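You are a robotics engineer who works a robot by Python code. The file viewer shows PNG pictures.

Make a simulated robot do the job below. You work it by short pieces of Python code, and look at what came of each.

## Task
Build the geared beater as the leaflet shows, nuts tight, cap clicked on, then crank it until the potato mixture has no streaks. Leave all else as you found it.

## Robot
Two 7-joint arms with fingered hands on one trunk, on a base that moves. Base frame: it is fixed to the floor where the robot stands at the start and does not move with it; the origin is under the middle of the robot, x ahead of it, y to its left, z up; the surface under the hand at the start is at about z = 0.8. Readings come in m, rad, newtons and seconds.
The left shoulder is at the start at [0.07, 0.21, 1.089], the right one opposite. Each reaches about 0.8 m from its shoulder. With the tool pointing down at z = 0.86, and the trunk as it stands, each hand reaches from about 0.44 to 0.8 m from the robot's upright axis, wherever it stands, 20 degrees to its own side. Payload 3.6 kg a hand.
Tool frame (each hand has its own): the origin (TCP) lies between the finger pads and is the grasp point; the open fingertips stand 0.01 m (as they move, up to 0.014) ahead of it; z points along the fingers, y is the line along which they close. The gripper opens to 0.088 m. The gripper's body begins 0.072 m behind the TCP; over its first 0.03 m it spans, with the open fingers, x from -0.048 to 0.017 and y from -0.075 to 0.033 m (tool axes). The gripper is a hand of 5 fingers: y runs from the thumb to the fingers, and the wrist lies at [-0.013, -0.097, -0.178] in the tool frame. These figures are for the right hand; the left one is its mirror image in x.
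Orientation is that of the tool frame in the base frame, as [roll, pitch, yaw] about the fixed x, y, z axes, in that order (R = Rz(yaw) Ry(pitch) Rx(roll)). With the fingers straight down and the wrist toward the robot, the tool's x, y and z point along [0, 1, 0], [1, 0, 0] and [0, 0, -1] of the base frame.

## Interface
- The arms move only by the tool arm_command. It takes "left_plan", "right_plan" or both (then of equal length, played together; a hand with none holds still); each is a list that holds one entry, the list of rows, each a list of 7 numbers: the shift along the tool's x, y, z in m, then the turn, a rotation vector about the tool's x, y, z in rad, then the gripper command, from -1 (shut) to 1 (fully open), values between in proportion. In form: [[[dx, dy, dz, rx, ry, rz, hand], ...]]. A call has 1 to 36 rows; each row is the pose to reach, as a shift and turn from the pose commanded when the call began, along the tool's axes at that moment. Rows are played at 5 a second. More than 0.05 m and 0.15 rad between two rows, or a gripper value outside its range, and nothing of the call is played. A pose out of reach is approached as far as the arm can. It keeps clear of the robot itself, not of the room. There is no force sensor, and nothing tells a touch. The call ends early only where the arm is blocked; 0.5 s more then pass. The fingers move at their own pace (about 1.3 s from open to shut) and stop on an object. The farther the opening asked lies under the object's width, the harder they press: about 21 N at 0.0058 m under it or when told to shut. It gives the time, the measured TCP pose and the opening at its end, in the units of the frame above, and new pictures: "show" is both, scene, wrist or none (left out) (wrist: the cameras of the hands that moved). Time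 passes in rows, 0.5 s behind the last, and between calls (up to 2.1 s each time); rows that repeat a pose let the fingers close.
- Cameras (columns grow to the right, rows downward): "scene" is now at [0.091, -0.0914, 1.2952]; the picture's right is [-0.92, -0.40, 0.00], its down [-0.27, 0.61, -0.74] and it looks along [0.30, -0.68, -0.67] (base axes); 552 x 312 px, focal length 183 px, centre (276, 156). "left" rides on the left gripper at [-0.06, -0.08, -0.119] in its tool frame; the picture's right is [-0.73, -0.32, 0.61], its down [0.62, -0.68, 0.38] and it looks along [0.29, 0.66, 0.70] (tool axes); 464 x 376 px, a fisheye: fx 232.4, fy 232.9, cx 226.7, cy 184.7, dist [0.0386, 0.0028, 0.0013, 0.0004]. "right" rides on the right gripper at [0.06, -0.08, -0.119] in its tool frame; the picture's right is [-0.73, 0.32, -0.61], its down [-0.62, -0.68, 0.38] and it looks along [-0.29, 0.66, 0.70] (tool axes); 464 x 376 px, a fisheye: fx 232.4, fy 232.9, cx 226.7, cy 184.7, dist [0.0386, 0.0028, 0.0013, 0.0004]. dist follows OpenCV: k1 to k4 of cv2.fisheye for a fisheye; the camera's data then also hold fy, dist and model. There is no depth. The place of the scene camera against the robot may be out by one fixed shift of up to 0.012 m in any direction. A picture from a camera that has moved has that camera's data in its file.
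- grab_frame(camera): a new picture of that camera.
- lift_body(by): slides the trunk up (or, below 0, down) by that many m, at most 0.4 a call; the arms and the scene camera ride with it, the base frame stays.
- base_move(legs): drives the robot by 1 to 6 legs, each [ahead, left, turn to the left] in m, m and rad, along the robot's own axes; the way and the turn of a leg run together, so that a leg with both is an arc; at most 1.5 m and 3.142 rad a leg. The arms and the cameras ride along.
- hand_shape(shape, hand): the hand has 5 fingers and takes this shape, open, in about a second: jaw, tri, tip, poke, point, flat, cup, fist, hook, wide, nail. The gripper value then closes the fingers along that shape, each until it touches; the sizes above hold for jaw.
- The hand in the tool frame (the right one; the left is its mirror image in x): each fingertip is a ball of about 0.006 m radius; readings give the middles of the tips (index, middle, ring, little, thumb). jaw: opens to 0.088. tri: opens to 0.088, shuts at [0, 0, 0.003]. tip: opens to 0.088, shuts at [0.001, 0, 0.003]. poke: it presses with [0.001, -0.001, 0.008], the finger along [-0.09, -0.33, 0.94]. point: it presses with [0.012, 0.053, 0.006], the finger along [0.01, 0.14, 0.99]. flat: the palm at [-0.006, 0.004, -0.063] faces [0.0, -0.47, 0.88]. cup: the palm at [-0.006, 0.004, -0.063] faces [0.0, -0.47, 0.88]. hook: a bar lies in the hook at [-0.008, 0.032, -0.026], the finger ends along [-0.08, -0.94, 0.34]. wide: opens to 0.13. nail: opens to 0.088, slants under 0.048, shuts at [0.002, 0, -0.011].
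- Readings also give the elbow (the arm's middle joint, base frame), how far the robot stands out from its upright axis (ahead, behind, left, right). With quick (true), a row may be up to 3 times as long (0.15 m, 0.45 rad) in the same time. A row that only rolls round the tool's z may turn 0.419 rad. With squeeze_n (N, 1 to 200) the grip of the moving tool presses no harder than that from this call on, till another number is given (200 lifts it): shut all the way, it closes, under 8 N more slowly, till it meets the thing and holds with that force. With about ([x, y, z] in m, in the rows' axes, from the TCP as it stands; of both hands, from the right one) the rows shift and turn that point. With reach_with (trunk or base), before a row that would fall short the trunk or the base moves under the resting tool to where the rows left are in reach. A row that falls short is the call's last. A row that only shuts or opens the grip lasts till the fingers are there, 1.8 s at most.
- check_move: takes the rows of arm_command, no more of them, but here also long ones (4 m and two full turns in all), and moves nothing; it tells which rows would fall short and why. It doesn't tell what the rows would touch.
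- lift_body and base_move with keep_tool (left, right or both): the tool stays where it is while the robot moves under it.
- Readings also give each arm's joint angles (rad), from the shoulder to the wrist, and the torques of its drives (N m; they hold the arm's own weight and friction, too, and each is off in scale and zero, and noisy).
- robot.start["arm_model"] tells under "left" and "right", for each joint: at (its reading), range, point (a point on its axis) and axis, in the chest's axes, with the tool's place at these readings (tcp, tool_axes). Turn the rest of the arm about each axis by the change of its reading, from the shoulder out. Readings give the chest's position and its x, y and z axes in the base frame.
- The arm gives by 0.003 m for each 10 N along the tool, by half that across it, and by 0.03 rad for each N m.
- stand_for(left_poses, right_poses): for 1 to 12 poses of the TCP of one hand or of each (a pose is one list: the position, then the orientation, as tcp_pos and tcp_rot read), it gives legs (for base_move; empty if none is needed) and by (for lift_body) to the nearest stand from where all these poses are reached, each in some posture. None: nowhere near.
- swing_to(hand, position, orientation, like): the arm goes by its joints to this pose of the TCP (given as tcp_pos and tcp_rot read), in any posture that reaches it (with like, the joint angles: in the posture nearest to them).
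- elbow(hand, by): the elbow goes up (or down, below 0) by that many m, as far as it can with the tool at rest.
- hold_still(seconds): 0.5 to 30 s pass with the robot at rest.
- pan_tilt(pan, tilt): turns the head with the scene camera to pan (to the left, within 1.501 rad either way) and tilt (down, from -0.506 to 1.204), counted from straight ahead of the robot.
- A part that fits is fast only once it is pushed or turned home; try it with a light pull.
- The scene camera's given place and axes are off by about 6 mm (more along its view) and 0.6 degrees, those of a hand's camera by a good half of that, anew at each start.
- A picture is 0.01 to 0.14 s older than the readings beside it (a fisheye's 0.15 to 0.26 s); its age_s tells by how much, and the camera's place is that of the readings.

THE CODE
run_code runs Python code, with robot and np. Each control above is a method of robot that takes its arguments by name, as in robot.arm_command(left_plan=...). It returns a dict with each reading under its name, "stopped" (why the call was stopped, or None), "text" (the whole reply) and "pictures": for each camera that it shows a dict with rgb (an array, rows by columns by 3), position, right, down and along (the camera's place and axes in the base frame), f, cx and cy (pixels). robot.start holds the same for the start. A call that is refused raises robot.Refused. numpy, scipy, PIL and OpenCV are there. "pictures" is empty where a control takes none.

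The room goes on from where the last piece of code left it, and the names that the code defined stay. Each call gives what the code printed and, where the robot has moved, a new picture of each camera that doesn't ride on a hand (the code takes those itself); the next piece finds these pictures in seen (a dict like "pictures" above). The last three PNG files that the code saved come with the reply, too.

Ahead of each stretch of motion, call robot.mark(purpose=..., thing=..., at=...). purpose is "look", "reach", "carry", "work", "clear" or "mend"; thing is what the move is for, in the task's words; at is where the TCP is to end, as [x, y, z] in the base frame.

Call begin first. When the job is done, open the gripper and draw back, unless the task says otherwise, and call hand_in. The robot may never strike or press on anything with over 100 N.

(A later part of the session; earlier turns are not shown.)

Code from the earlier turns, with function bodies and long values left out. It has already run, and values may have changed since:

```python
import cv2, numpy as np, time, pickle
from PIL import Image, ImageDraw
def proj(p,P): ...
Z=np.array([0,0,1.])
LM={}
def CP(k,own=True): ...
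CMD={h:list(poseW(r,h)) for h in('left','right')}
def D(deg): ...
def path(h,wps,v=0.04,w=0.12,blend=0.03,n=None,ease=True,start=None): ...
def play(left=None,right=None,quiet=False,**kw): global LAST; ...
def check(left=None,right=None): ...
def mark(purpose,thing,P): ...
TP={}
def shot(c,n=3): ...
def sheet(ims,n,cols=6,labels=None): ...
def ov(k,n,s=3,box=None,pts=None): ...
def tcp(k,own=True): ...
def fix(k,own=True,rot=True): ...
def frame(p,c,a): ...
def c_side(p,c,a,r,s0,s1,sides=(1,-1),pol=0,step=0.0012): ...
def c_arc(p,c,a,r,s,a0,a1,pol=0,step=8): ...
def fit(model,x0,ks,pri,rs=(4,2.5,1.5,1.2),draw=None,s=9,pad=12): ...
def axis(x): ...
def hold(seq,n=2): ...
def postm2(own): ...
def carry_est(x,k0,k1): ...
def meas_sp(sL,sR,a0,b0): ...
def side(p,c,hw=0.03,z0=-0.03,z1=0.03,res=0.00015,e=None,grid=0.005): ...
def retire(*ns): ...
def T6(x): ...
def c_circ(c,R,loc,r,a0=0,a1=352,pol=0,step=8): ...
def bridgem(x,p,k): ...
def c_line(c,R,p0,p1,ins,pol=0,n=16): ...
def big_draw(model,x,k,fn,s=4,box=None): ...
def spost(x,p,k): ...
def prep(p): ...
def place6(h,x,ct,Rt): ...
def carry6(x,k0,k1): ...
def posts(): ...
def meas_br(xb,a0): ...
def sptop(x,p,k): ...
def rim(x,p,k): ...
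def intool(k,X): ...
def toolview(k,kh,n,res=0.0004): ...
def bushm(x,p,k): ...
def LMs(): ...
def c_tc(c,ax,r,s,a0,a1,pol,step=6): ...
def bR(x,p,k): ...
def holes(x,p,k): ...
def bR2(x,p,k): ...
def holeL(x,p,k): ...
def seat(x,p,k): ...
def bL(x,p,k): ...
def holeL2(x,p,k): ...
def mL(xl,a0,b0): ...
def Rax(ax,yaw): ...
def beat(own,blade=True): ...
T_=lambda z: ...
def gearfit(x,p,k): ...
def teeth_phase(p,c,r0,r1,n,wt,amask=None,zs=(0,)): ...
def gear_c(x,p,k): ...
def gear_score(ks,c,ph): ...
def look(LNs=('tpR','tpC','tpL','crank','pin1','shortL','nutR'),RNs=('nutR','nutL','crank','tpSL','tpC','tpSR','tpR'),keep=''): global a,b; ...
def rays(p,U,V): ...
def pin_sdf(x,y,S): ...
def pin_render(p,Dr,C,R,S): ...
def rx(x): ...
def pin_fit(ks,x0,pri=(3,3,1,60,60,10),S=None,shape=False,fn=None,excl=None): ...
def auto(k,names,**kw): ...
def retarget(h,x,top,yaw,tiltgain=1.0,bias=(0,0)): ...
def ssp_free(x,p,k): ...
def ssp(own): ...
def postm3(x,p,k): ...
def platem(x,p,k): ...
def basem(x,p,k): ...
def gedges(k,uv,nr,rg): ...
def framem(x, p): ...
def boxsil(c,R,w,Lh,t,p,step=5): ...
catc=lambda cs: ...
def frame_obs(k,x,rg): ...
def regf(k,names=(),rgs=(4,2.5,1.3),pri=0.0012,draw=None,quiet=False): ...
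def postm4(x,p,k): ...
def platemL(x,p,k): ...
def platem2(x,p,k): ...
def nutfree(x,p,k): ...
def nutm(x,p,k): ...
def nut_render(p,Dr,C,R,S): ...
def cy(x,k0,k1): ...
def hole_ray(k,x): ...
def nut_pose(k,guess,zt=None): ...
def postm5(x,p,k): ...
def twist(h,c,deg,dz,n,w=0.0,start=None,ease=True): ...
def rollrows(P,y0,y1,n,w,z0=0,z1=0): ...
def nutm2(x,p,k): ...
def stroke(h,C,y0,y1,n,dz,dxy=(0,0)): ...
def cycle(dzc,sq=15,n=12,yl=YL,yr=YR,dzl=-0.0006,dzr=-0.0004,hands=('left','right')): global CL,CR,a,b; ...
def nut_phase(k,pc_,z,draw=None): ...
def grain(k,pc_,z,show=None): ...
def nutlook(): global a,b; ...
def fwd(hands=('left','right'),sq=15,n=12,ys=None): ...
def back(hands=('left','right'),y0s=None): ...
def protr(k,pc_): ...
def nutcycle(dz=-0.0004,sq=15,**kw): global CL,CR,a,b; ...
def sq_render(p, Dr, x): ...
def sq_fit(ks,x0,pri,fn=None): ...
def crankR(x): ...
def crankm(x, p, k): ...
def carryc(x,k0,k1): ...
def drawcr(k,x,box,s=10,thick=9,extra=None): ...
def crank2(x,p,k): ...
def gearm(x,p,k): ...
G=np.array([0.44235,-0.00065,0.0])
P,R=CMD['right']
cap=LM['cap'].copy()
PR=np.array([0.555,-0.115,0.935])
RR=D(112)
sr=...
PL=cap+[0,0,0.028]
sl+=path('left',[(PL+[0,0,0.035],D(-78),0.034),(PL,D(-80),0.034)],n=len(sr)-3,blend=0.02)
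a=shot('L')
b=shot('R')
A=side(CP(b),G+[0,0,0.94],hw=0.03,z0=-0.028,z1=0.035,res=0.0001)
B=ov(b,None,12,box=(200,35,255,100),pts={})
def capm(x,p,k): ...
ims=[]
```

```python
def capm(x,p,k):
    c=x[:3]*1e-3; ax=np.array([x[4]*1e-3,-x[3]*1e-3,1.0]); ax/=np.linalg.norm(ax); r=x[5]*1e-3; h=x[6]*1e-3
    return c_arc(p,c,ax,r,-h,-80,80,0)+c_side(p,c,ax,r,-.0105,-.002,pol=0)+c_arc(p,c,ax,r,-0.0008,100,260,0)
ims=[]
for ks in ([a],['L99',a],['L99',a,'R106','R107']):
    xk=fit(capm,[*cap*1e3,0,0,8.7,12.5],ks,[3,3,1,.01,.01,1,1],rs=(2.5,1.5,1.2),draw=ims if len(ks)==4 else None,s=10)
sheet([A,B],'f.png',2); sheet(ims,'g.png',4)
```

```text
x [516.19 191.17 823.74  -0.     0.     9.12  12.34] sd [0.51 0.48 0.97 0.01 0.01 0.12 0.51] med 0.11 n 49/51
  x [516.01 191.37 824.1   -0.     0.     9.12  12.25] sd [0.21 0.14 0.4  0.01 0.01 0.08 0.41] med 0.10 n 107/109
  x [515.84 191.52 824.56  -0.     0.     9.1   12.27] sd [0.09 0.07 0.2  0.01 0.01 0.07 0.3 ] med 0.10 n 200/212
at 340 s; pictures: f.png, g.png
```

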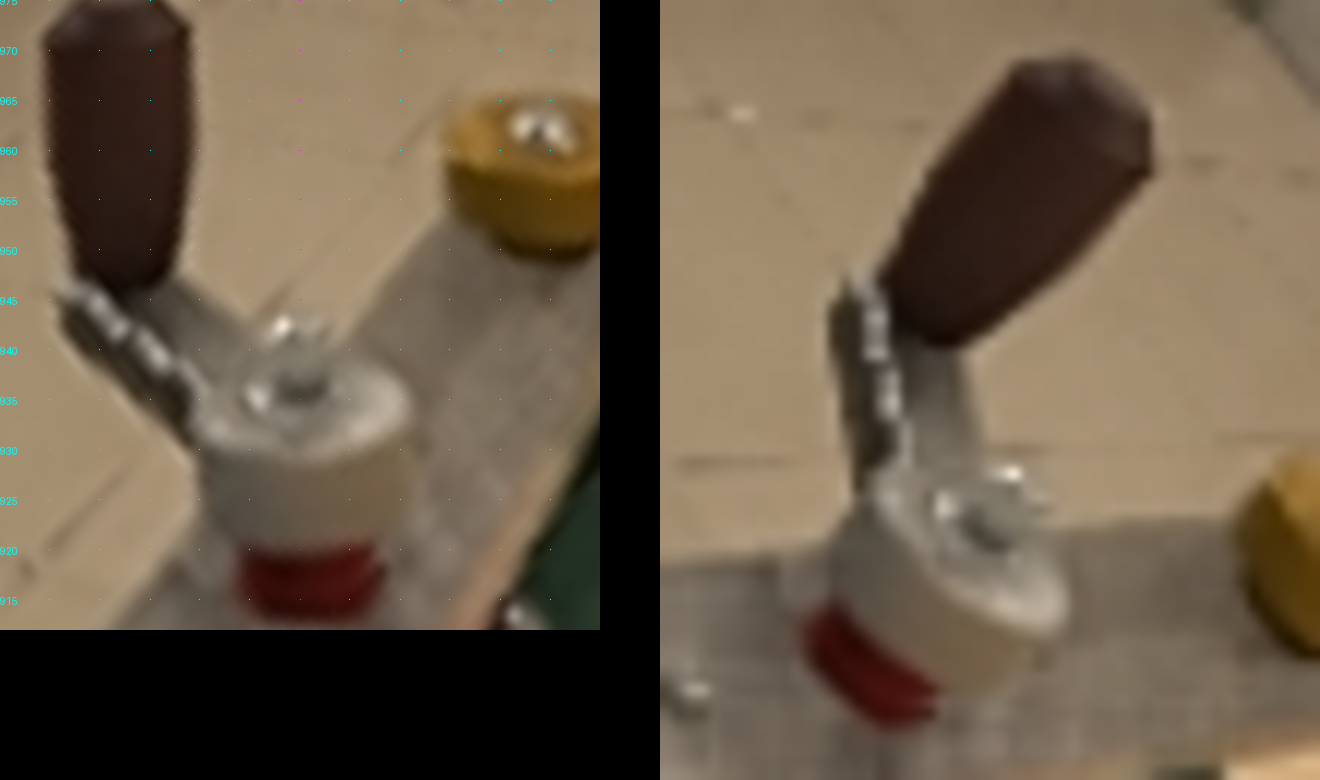

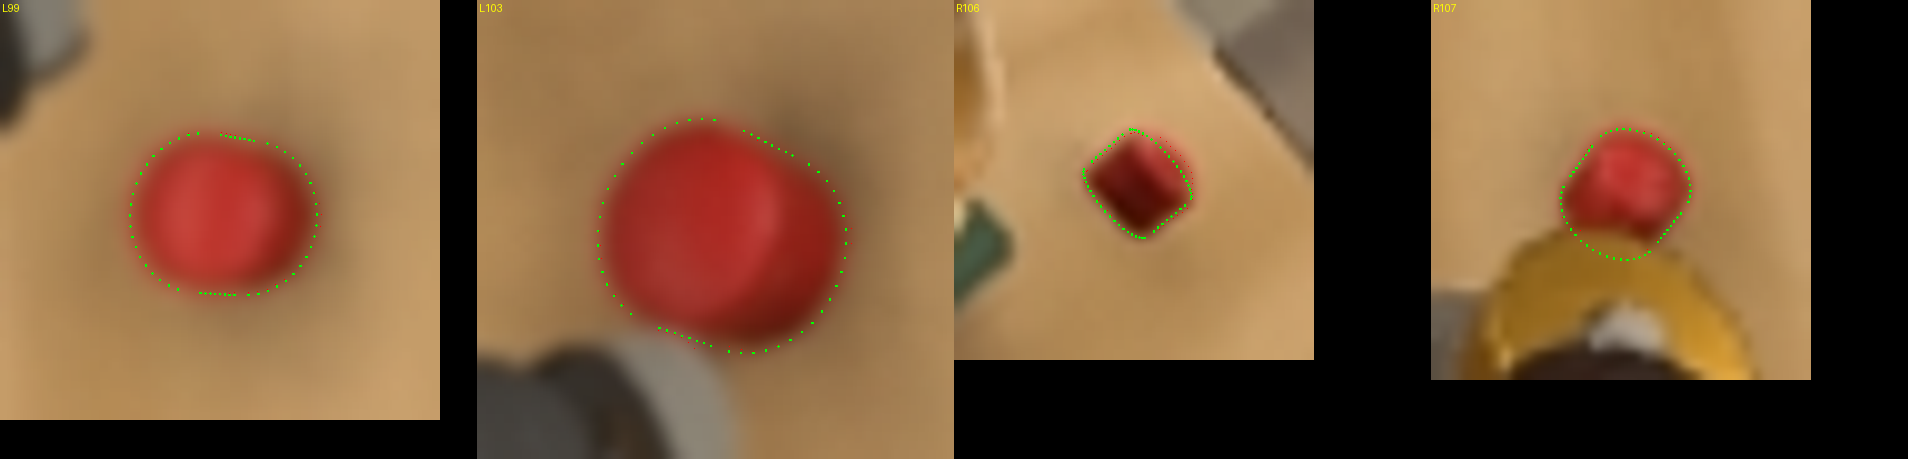

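```python
fix(a)
capc=np.array([0.5160,0.1914,0.8240])
Pg=np.array([0.5163,0.1917,0.8222]); Rg=D(-80)
P,R=CMD['left']
seq=path('left',[(Pg+[0,0,0.012],Rg,0.032),(Pg,Rg,0.030)],n=5,blend=0.004)
mark('reach','red cap',Pg)
play(left=hold(seq,1),squeeze_n=8)
a=shot('L'); regf(a,[],pri=0.0008)
ims=[]
xk=fit(capm,[*capc*1e3,0,0,9.1,12.3],[a],[3,3,.3,.01,.01,.1,.1],rs=(2.5,1.5,1.2),draw=ims,s=10)
print(intool(a,xk[:3]*1e-3),tcp(a)[0]); ov(a,'l.png',6,box=(150,150,310,300),pts={'cap':capc}); sheet(ims,'g.png',1)
```

```text
fix L103 [-1.5  1.9 -1.3] [-9.2  9.7 11.6]
l: at [516.7 190.3 822.9] yaw -79.9 meas-cmd [ 0.4 -1.4  0.7] rot [2. 1. 2.] w 30.7 q [1.25, 0.764, -1.855, 1.332, 2.178, -0.67, -1.274]
regf L104 44 0 [ 1.   0.9  3.5 -0.6  1.  -0.6] sd [0.4 0.5 0.4 1.8 1.8 1.6] med 0.11
  x [516.39 190.84 823.98   0.    -0.     9.07  12.29] sd [0.2  0.18 0.29 0.01 0.01 0.06 0.1 ] med 0.15 n 46/49
[ 0.8 -1.1  1.2] [0.5158 0.1896 0.8252]
at 341 s; pictures: scene, l.png, g.png
```

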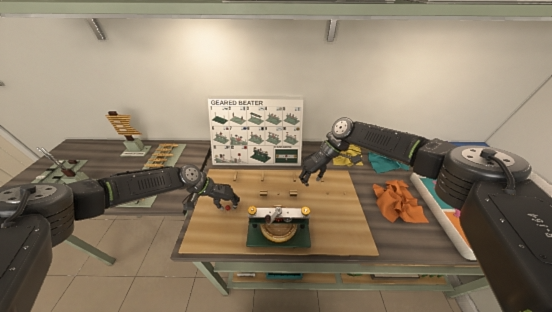

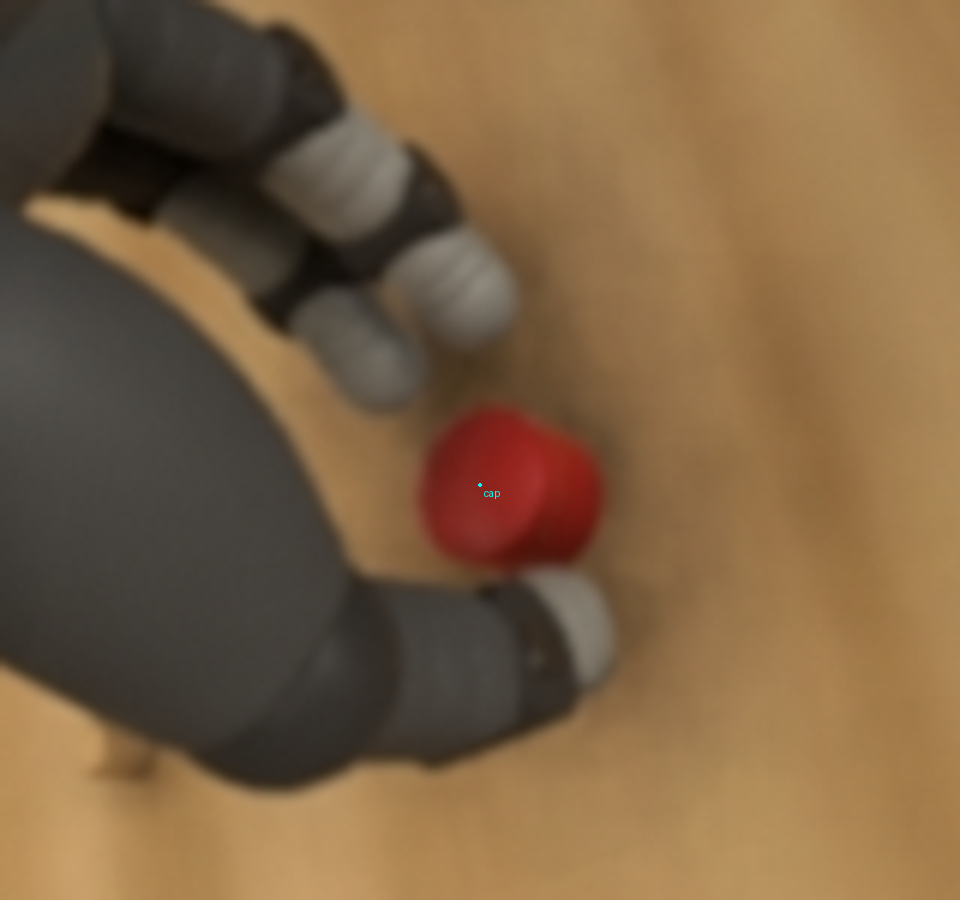

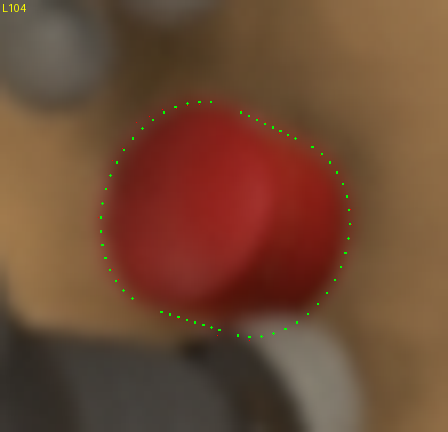

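```python
P,R=CMD['left']
P2=P+[0.0003,0.0009,-0.0020]
seq=[(P2,R,0.024),(P2,R,0.0),(P2,R,0.0)]
mark('reach','red cap',P2)
play(left=seq,squeeze_n=8)
a=shot('L'); regf(a,[],pri=0.0008)
def capm(x,p,k):
    c=x[:3]*1e-3; ax=np.array([x[4]*1e-3,-x[3]*1e-3,1.0]); ax/=np.linalg.norm(ax); r=x[5]*1e-3; h=x[6]*1e-3
    return c_arc(p,c,ax,r,-h,-80,80,0)+c_side(p,c,ax,r,-.0105,-.002,pol=0)+c_arc(p,c,ax,r,-0.0008,100,260,0)
ims=[]
xk=fit(capm,[*capc*1e3,0,0,9.1,12.3],[a],[3,3,.3,.01,.01,.1,.1],rs=(2.5,1.5,1.2),draw=ims,s=10)
print(intool(a,xk[:3]*1e-3),tcp(a)[0],TP[a]['tips']); ov(a,'l.png',6,box=(150,150,310,300),pts={'cap':capc}); sheet(ims,'g.png',1)
```

```text
l: at [516.2 191.7 821.2] yaw -79.9 meas-cmd [-0.4 -0.9  1. ] rot [ 3. -1.  2.] w 10.6 q [1.243, 0.763, -1.848, 1.319, 2.182, -0.674, -1.286]
regf L105 39 0 [ 0.   0.4  2.1 -0.7  0.3 -0.3] sd [0.4 0.5 0.4 1.9 1.5 1.4] med 0.11
  x [517.78 190.22 824.07   0.    -0.     9.13  12.33] sd [0.21 0.22 0.29 0.01 0.01 0.07 0.1 ] med 0.28 n 34/42
[ 0.2  1.  -2.7] [0.5174 0.1912 0.8214] [[-0.0068  0.0109  0.0042]
 [ 0.0067  0.0117  0.0031]
 [ 0.0211 -0.0066 -0.0484]
 [ 0.0306 -0.0068 -0.0548]
 [ 0.     -0.0129  0.0019]]
at 343 s; pictures: scene, l.png, g.png
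```

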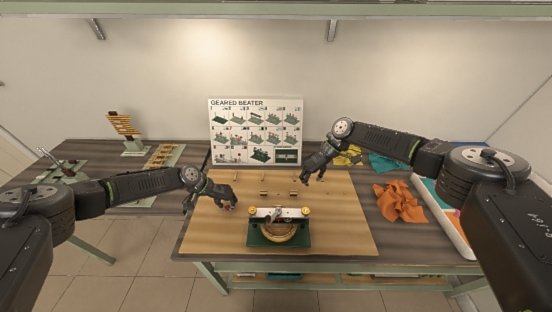

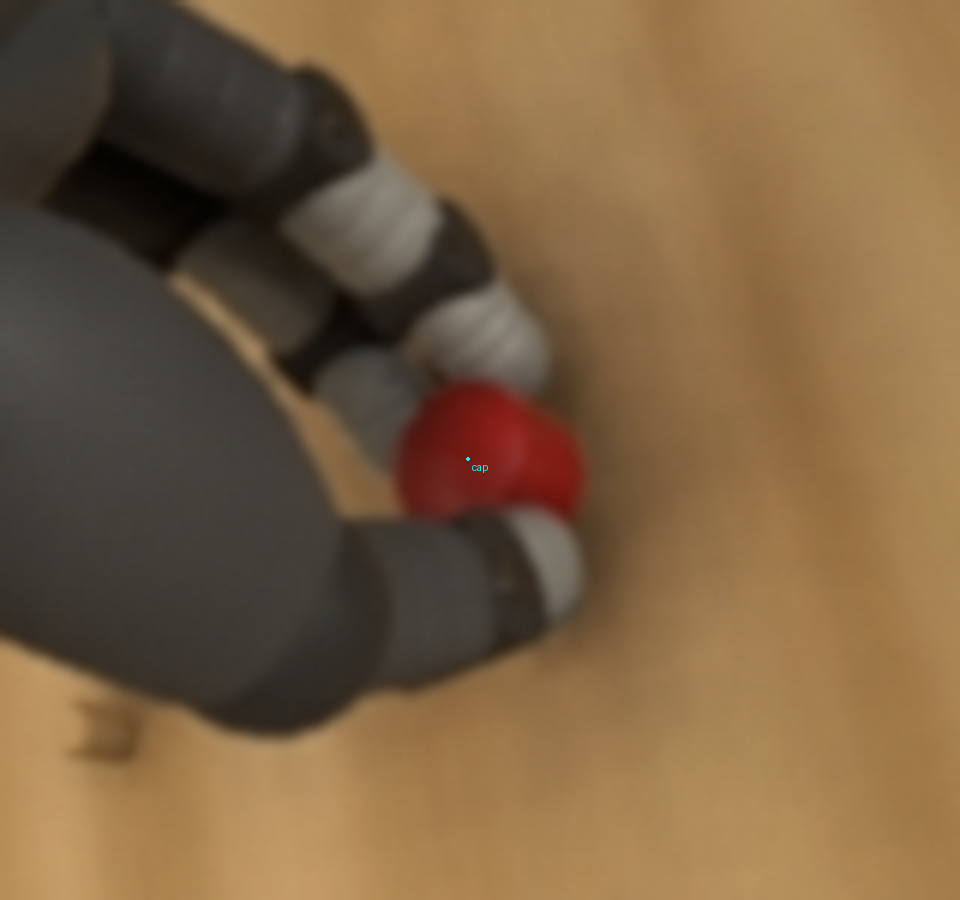

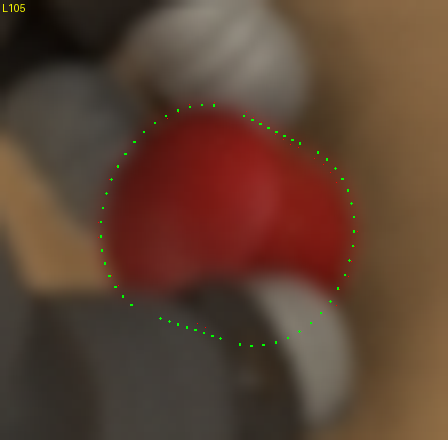

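```python
fix(a)
kin=np.array([0.2,1.0,-2.7])*1e-3; a0=a
P,R=CMD['left']; Rp=D(-122)
top=G+[0,0,0.9640]; Pp=top-Rp@kin
seq=[(P+[0,0,0.006],R,0.0)]
seq+=path('left',[((0.513,0.180,0.935),D(-88),0.0),((0.475,0.055,0.982),D(-115),0.0),(Pp,Rp,0.0)],v=0.034,w=0.12,blend=0.04,start=seq[0])
print(len(seq),np.round([s[0] for s in seq],3)); c=check(left=seq)
mark('carry','red cap',Pp)
play(left=hold(seq,2))
a=shot('L'); b=shot('R'); regf(a,[],pri=0.0008); regf(b,[],pri=0.0008)
Pt,Rt=tcp(a); ct=Pt+Rt@kin; print(ct)
sheet([ov(a,None,6,box=(170,140,320,290),pts={'cap':ct,'st':G+[0,0,.943]}),ov(b,None,9,box=(190,0,290,100),pts={'cap':ct,'st':G+[0,0,.943]})],'f.png',2)
```

```text
fix L105 [ 0.8 -1.4  1.2] [ 2.6 -0.6  0.1]
12 [[0.517 0.191 0.827]
 [0.516 0.189 0.851]
 [0.515 0.186 0.882]
 [0.513 0.181 0.912]
 [0.509 0.167 0.934]
 [0.502 0.143 0.949]
 [0.493 0.115 0.959]
 [0.485 0.087 0.97 ]
 [0.475 0.059 0.977]
 [0.462 0.032 0.973]
 [0.449 0.011 0.965]
 [0.443 0.    0.961]]
every row is in reach
left fingertips at the last pose, as now bent (base frame): [[0.278, -0.507, 0.955], [0.286, -0.518, 0.956], [0.308, -0.519, 1.008], [0.314, -0.525, 1.013], [0.301, -0.498, 0.957]]
l: at [442.5   3.  959.8] yaw -122.0 meas-cmd [-0.2  2.7 -1.5] rot [ 4. -5. -0.] w 11.1 q [1.525, 0.431, -1.826, 1.564, 2.161, -1.009, -1.262]
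regf L106 78 0 [-0.1 -0.9 -1.4 -0.8  0.1 -1.1] sd [0.3 0.5 0.5 1.9 1.3 1.4] med 0.12
regf R111 64 0 [ 0.7 -0.7  0.9 -3.3  1.3 -1.7] sd [0.6 1.1 0.9 3.3 2.1 1.8] med 0.17
[0.4422 0.0007 0.9618]
at 347 s; pictures: scene, f.png
```

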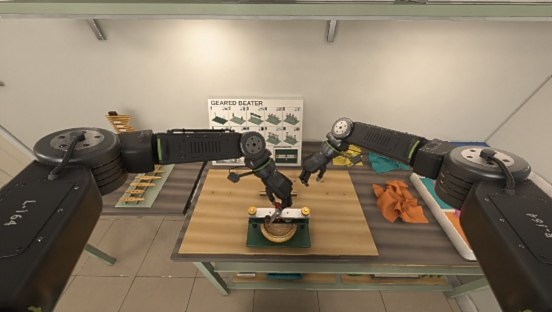

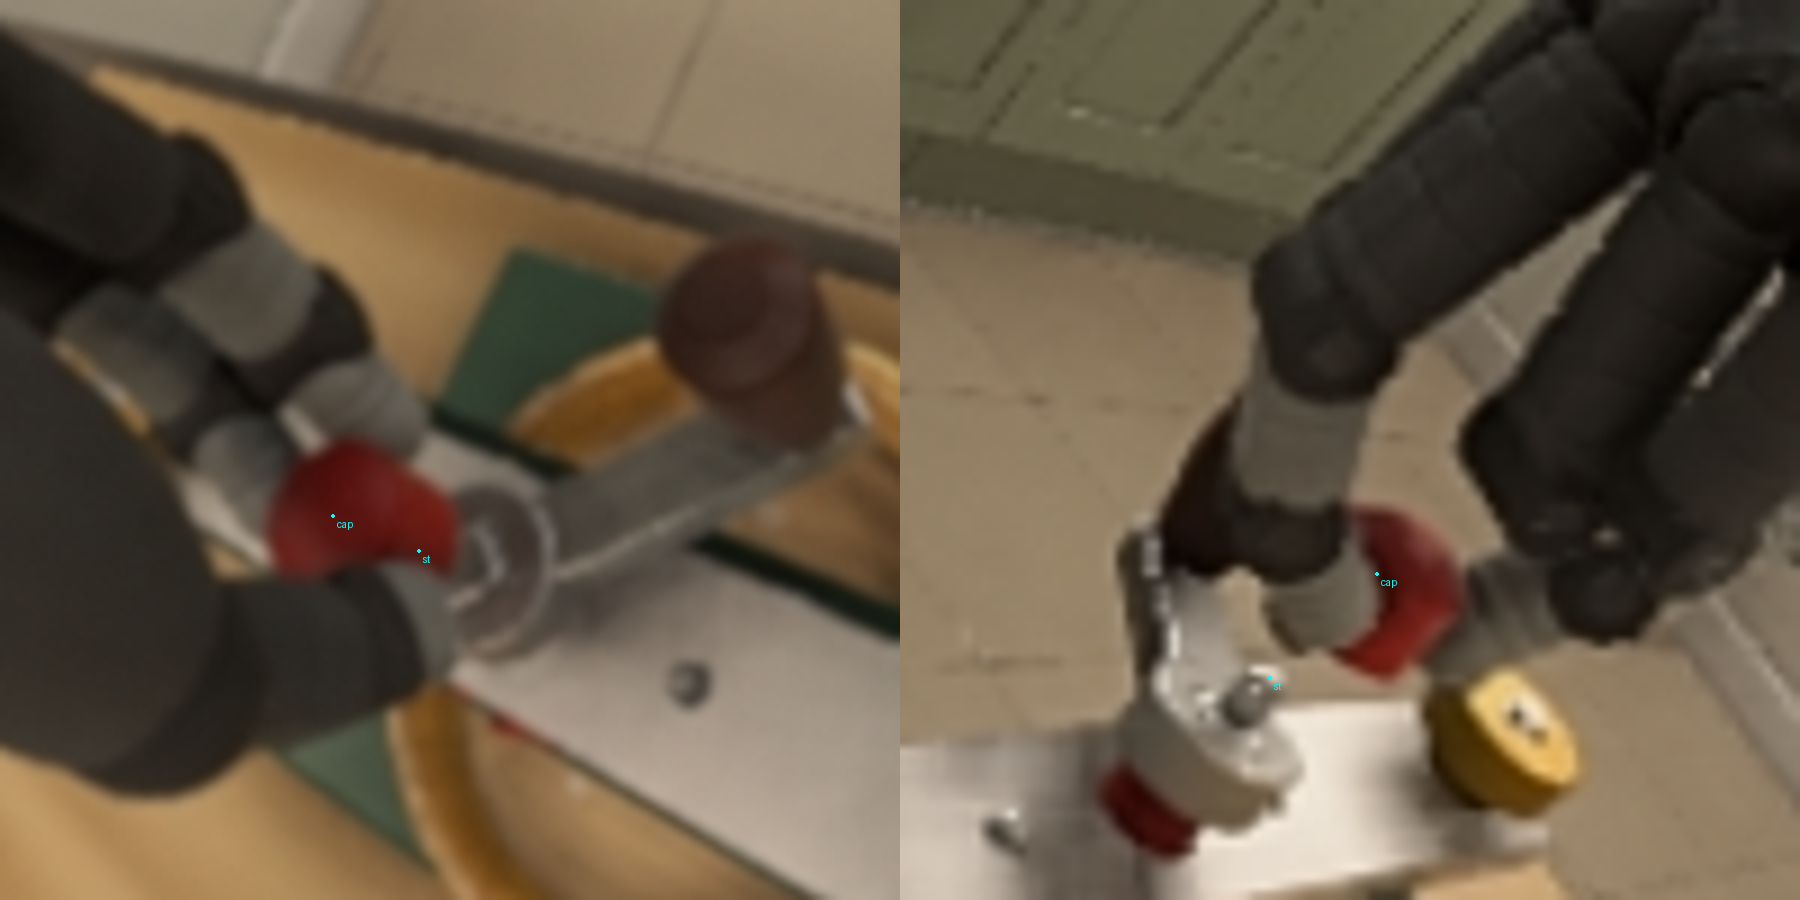

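```python
def cyl(c,ax,r,h):
    ax=np.array(ax,float)/np.linalg.norm(ax); e1=np.cross(ax,[0,1,0]); e1/=np.linalg.norm(e1); e2=np.cross(ax,e1); t=np.linspace(0,2*np.pi,40)[:,None]
    ring=r*(np.cos(t)*e1+np.sin(t)*e2); return [c+ring,c-ax*h+ring]
def lines(k,Ls,box,s):
    p=CP(k); im=Image.fromarray(p['rgb']).crop(box); im=im.resize((im.width*s,im.height*s),Image.BICUBIC); d=ImageDraw.Draw(im)
    for Pw in Ls: d.line([tuple(q) for q in (proj(p,Pw)-box[:2]+.5)*s],fill=(0,255,0))
    return im
Ls=cyl(ct,Z,.009,.0123)+cyl(G+[0,0,.9335],Z,.0103,.0095)+cyl(G+[0,0,.943],Z,.003,.009)
sheet([lines(a,Ls,(205,200,275,260),13),lines(b,Ls,(205,45,265,100),14)],'f.png',2)
side(CP(b),G+[0,0,0.95],hw=0.025,z0=-0.032,z1=0.022,res=0.00007).save('g.png')
```

```text
at 347 s; pictures: f.png, g.png
```

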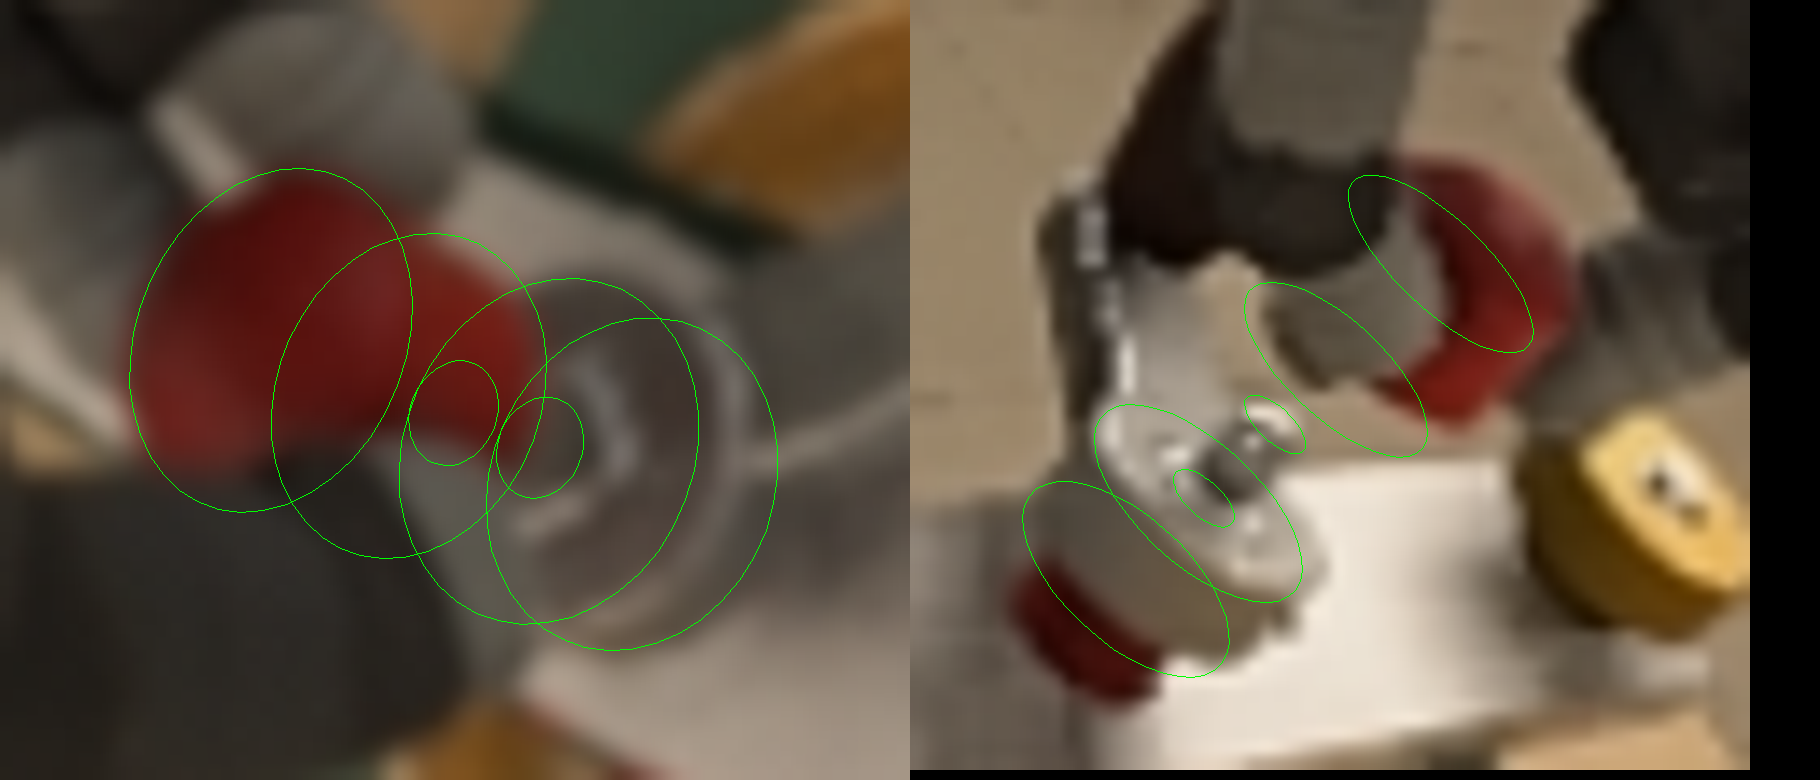

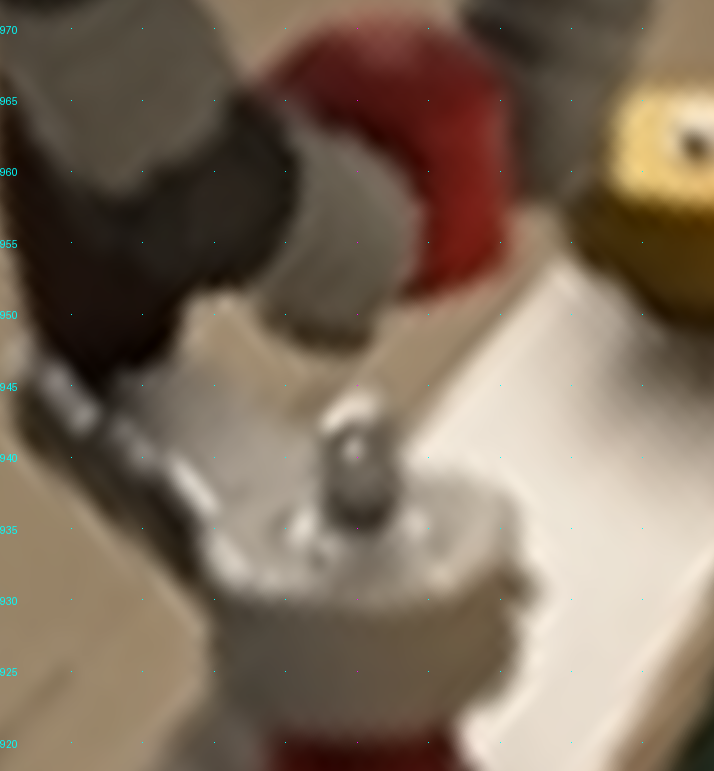

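```python
def enh(k,box,s,Ls=()):
    p=CP(k); A=p['rgb'][box[1]:box[3],box[0]:box[2]].astype(float); lo,hi=np.percentile(A,[1,99.5]); A=np.clip((A-lo)/(hi-lo),0,1)**0.8*255
    im=Image.fromarray(A.astype(np.uint8)); im=im.resize((im.width*s,im.height*s),Image.LANCZOS); d=ImageDraw.Draw(im)
    for Pw in Ls:
        for q in (proj(p,Pw)-box[:2]+.5)*s: d.ellipse([q[0]-1,q[1]-1,q[0]+1,q[1]+1],fill=(0,255,0))
    return im
ims=[]; regf(a,[],pri=0.0008,draw=ims); regf(b,[],pri=0.0008,draw=ims); sheet(ims,'g.png',2)
extra=cyl(np.array([0.4419,0.027,.9169]),Z,.0025,0)+cyl(np.array([0.442,-0.0287,.9169]),Z,.0025,0)+cyl(np.array([0.4432,0.0815,.931]),Z,.013,0.011)+cyl(np.array([0.4432,-0.0825,.931]),Z,.013,0.011)
sheet([enh(a,(205,170,345,310),6,Ls+extra),enh(b,(140,35,290,130),7,Ls+extra)],'f.png',2)
```

```text
regf L106 78 0 [-0.1 -0.9 -1.4 -0.8  0.1 -1.1] sd [0.3 0.5 0.5 1.9 1.3 1.4] med 0.12
regf R111 64 0 [ 0.7 -0.7  0.9 -3.3  1.3 -1.7] sd [0.6 1.1 0.9 3.3 2.1 1.8] med 0.17
at 347 s; pictures: g.png
```

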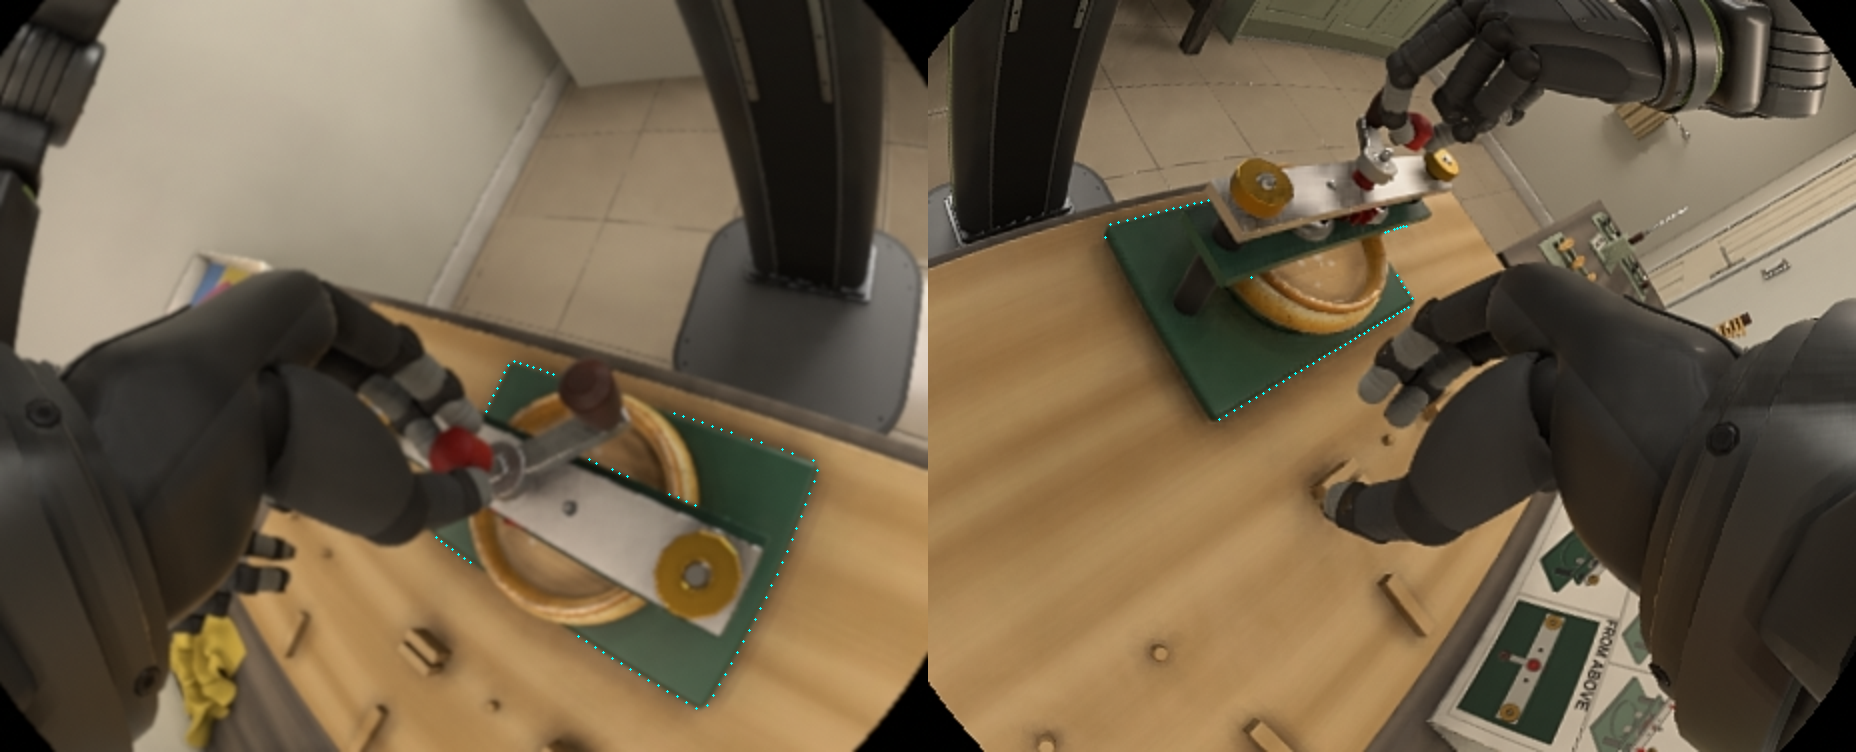

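```python
enh(a,(205,170,385,325),8,Ls+extra).save('f.png'); enh(b,(140,35,290,130),10,Ls+extra).save('g.png')
```

```text
at 347 s; pictures: f.png, g.png
```

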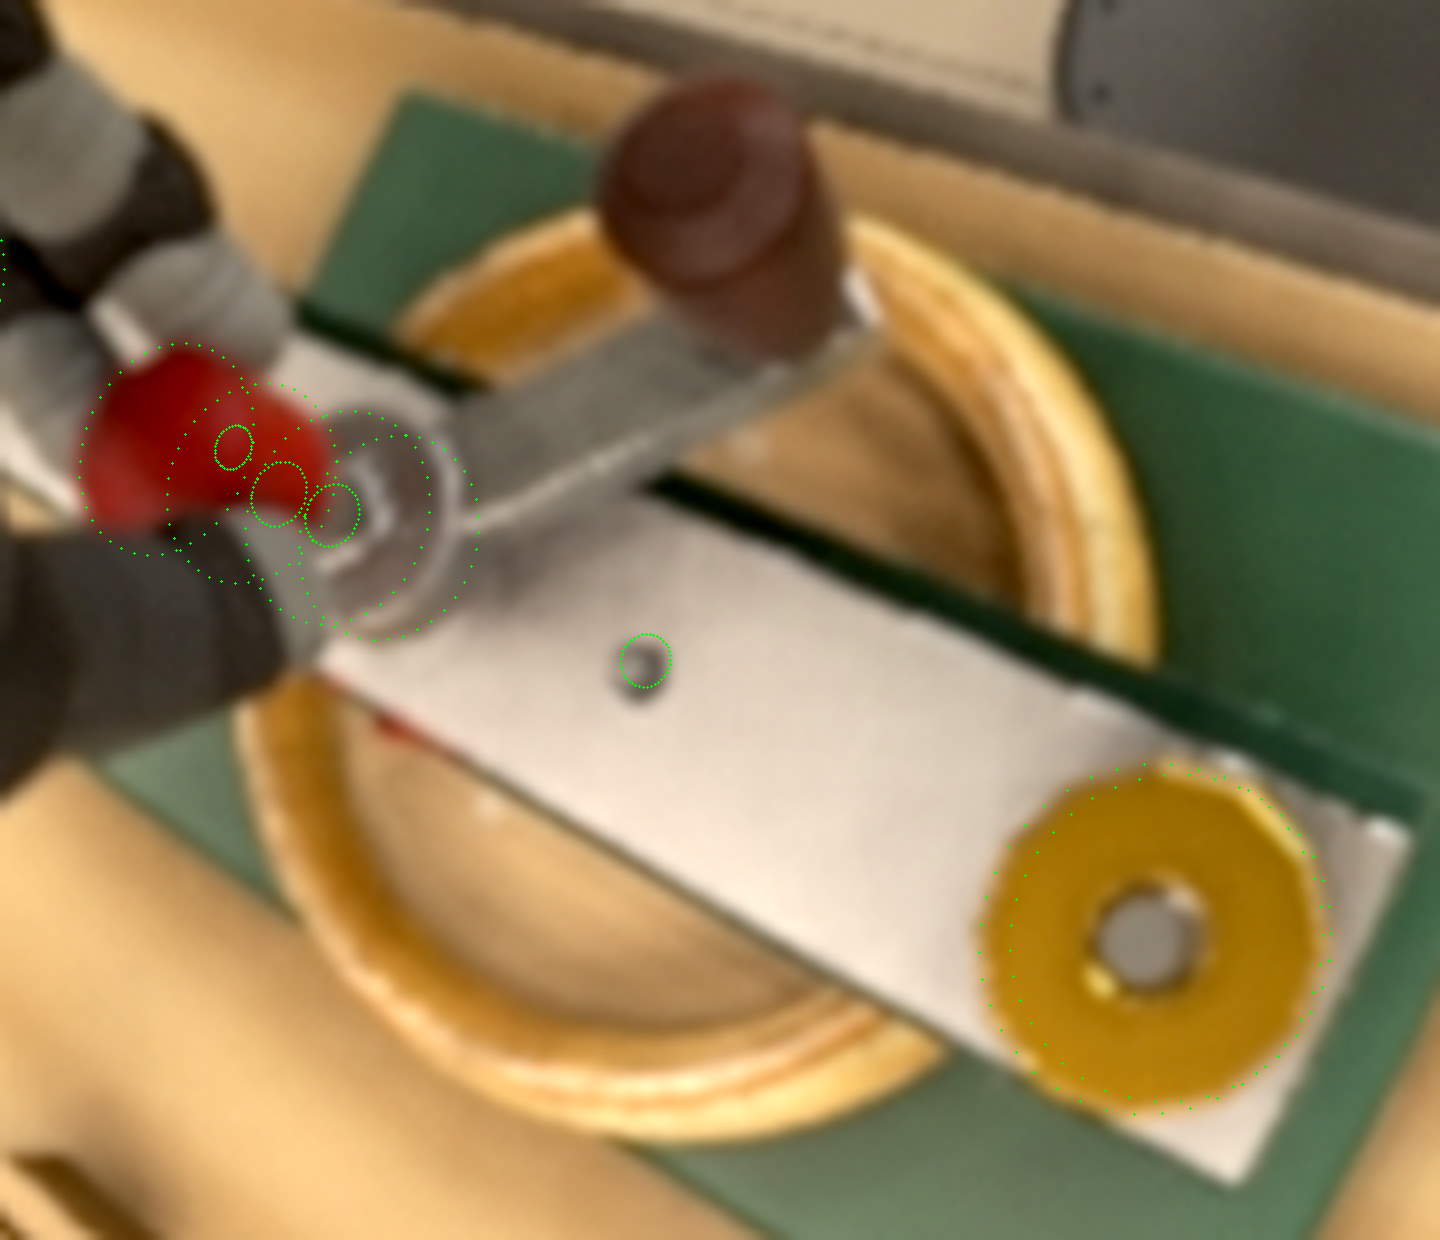

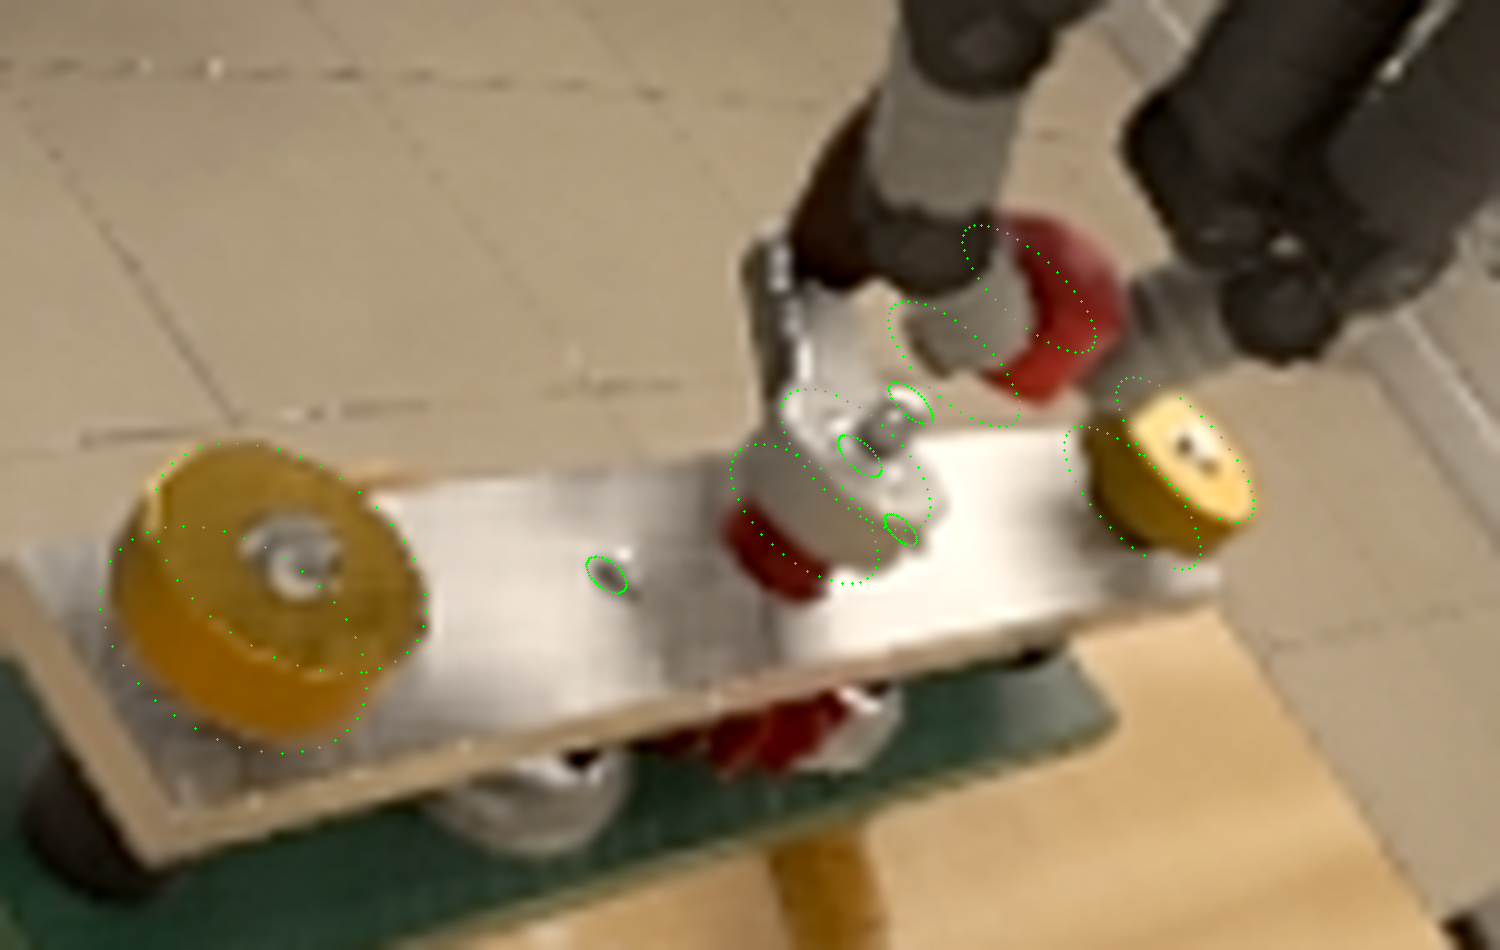

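```python
def capm2(x,p,k):
    # x: bottom centre, tilt, r, wall height, dome
    c=x[:3]*1e-3; ax=np.array([x[4]*1e-3,-x[3]*1e-3,1.0]); ax/=np.linalg.norm(ax); r,h,dm=x[5:8]*1e-3
    sel=SEL.get(k,dict(bot=(-80,80),sides=(1,-1),top=(100,260)))
    out=c_arc(p,c,ax,r,0,*sel['bot'],0,step=6)+c_side(p,c,ax,r,.002,.0095,sides=sel['sides'],pol=0,step=0.001)
    # dome: support points
    a_,f,e,dist=frame(p,c+ax*h,ax); v=p['position']-(c+ax*h); v/=np.linalg.norm(v); up=ax-v*(ax@v); up/=np.linalg.norm(up); ee=e-v*(e@v); ee/=np.linalg.norm(ee)
    Rs=(r*r+dm*dm)/(2*dm); cs=c+ax*(h+dm-Rs); P=[];T=[];I=[]
    for t in np.radians(np.arange(sel['top'][0],sel['top'][1]+.1,8)):
        n=-np.cos(t)*up+np.sin(t)*ee; q=cs+Rs*n
        if (q-c)@ax<h:
            m=n-ax*(n@ax); q=c+ax*h+r*m/np.linalg.norm(m)
        P.append(q); T.append(q+np.cross(v,n)*1e-4); I.append(q-n*1e-3)
    return out+[(np.array(P),np.array(T),np.array(I),np.zeros(len(P)))]
SEL={'R107':dict(bot=(70,80),sides=(1,-1),top=(100,260))}
ims=[]
xs_=fit(capm2,[516,191.4,811.6,0,0,9.05,11.5,2.5],['L99','L103','R106','R107'],[3,3,1,.01,.01,1,2,2],rs=(2.5,1.5,1.2),draw=ims,s=10)
sheet(ims,'g.png',4)
SEL[a]=dict(bot=(-80,80),sides=(1,-1),top=(100,260)); SEL[b]=dict(bot=(-80,80),sides=(1,-1),top=(100,260))
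ims=[]
x0=np.r_[442.2,2.5,952.0,0,0,xs_[5:]]
fit(capm2,x0,[a,b],[.01]*8,rs=(1,),draw=ims,s=14); sheet(ims,'f.png',2)
for k in(a,b): print(k,proj(CP(k),capm2(x0,CP(k),k)[0][0][[0,-1]]),proj(CP(k),capm2(x0,CP(k),k)[1][0][[0]]),proj(CP(k),capm2(x0,CP(k),k)[-1][0][[0,-1]]))
```

```text
x [515.89 191.49 812.25  -0.     0.     9.12  11.35   4.35] sd [0.09 0.07 0.19 0.01 0.01 0.07 0.32 0.53] med 0.11 n 222/224
  x [442.2    2.5  952.     0.     0.     9.12  11.35   4.35] sd [0.01 0.01 0.01 0.01 0.01 0.01 0.01 0.01] med 0.47 n 36/52
L106 [[232.1184 242.7948]
 [242.5627 218.7666]] [[239.5699 217.1443]] [[229.2602 212.5141]
 [218.8262 238.1517]]
R111 [[230.846   63.902 ]
 [242.7817  75.5822]] [[244.6307  74.043 ]] [[250.6604  68.1857]
 [238.1844  56.1763]]
at 347 s; pictures: g.png, f.png
```

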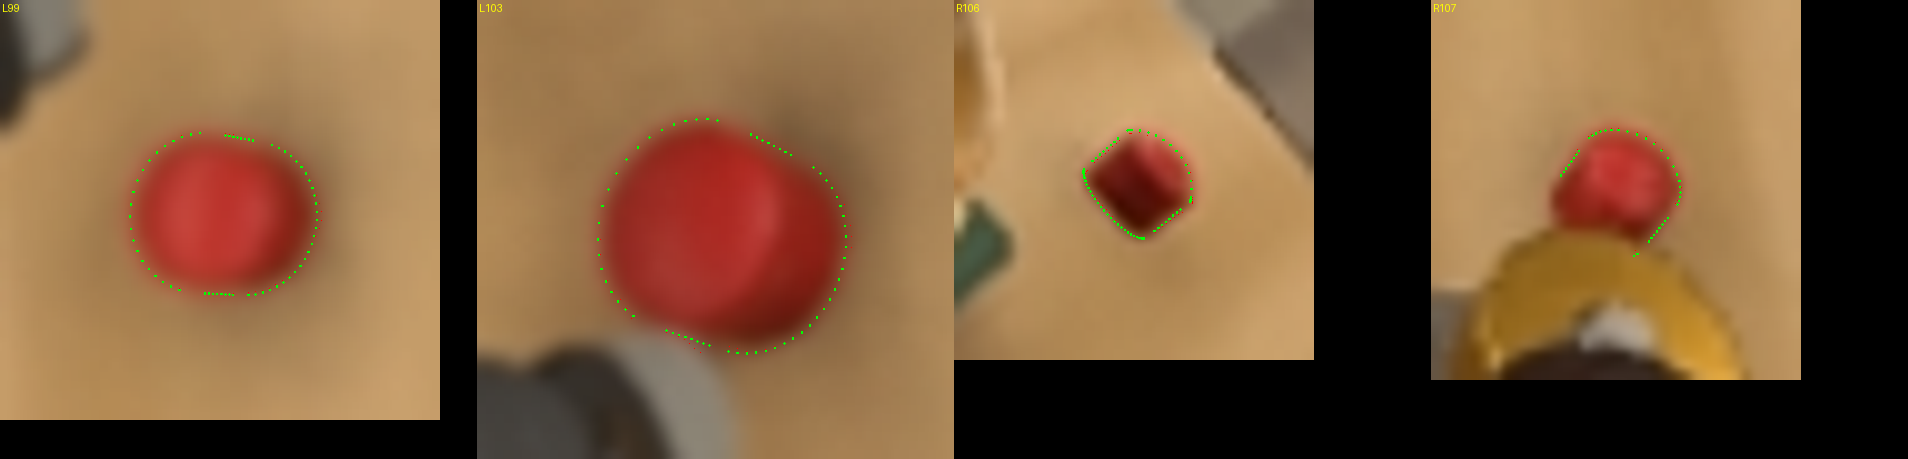

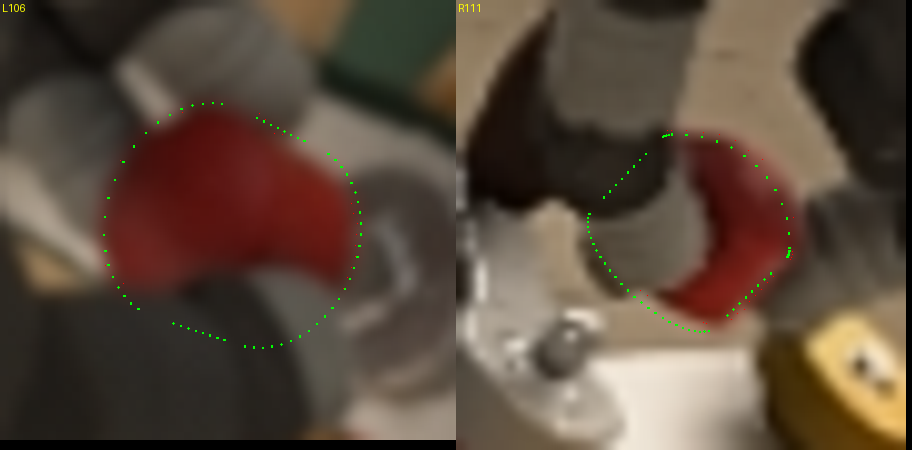

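```python
SL=dict(bot=(2,80),sides=(1,),top=(100,225)); SR=dict(bot=(26,80),sides=(1,),top=(100,240))
SEL[a]=SL; SEL[b]=SR
ims=[]
xk=fit(capm2,x0,[a,b],[3,3,3,60,60,.1,.4,.5],rs=(2,1.5,1.2),draw=ims,s=14); sheet(ims,'f.png',2)
xk0=fit(capm2,x0,[a,b],[3,3,3,.01,.01,.1,.4,.5],rs=(2,1.5,1.2))
print(intool(a,xk0[:3]*1e-3), TP[a]['tips'], TP[a]['meas'][0], tcp(a)[0])
Pm,Rm=TP[a]['meas']; tips=Pm+TP[a]['tips']@Rm.T; print(tips)
ov(b,'g.png',12,box=(205,30,285,100),pts={n:t for n,t in zip('imrlt',tips)})
```

```text
x [443.07   3.06 953.1   -1.47 -66.97   9.08  11.5    4.26] sd [ 0.17  0.32  0.21 46.01 26.66  0.07  0.24  0.35] med 0.10 n 65/71
  x [442.75   3.16 953.28  -0.    -0.     9.05  11.36   4.18] sd [0.09 0.17 0.19 0.01 0.01 0.07 0.25 0.35] med 0.18 n 59/69
[-0.7 -1.3  5.8] [[-0.0067  0.01    0.0035]
 [ 0.0076  0.0107  0.0027]
 [ 0.0208 -0.003  -0.0551]
 [ 0.0307 -0.0044 -0.0591]
 [-0.0003 -0.0121  0.0018]] [0.4425 0.003  0.9598] [0.4426 0.0017 0.9591]
[[ 0.4316 -0.0019  0.9562]
 [ 0.4433 -0.01    0.9571]
 [ 0.4615 -0.0056  1.015 ]
 [ 0.4706 -0.0097  1.019 ]
 [ 0.4487  0.0135  0.9581]]
at 347 s; pictures: f.png, g.png
```

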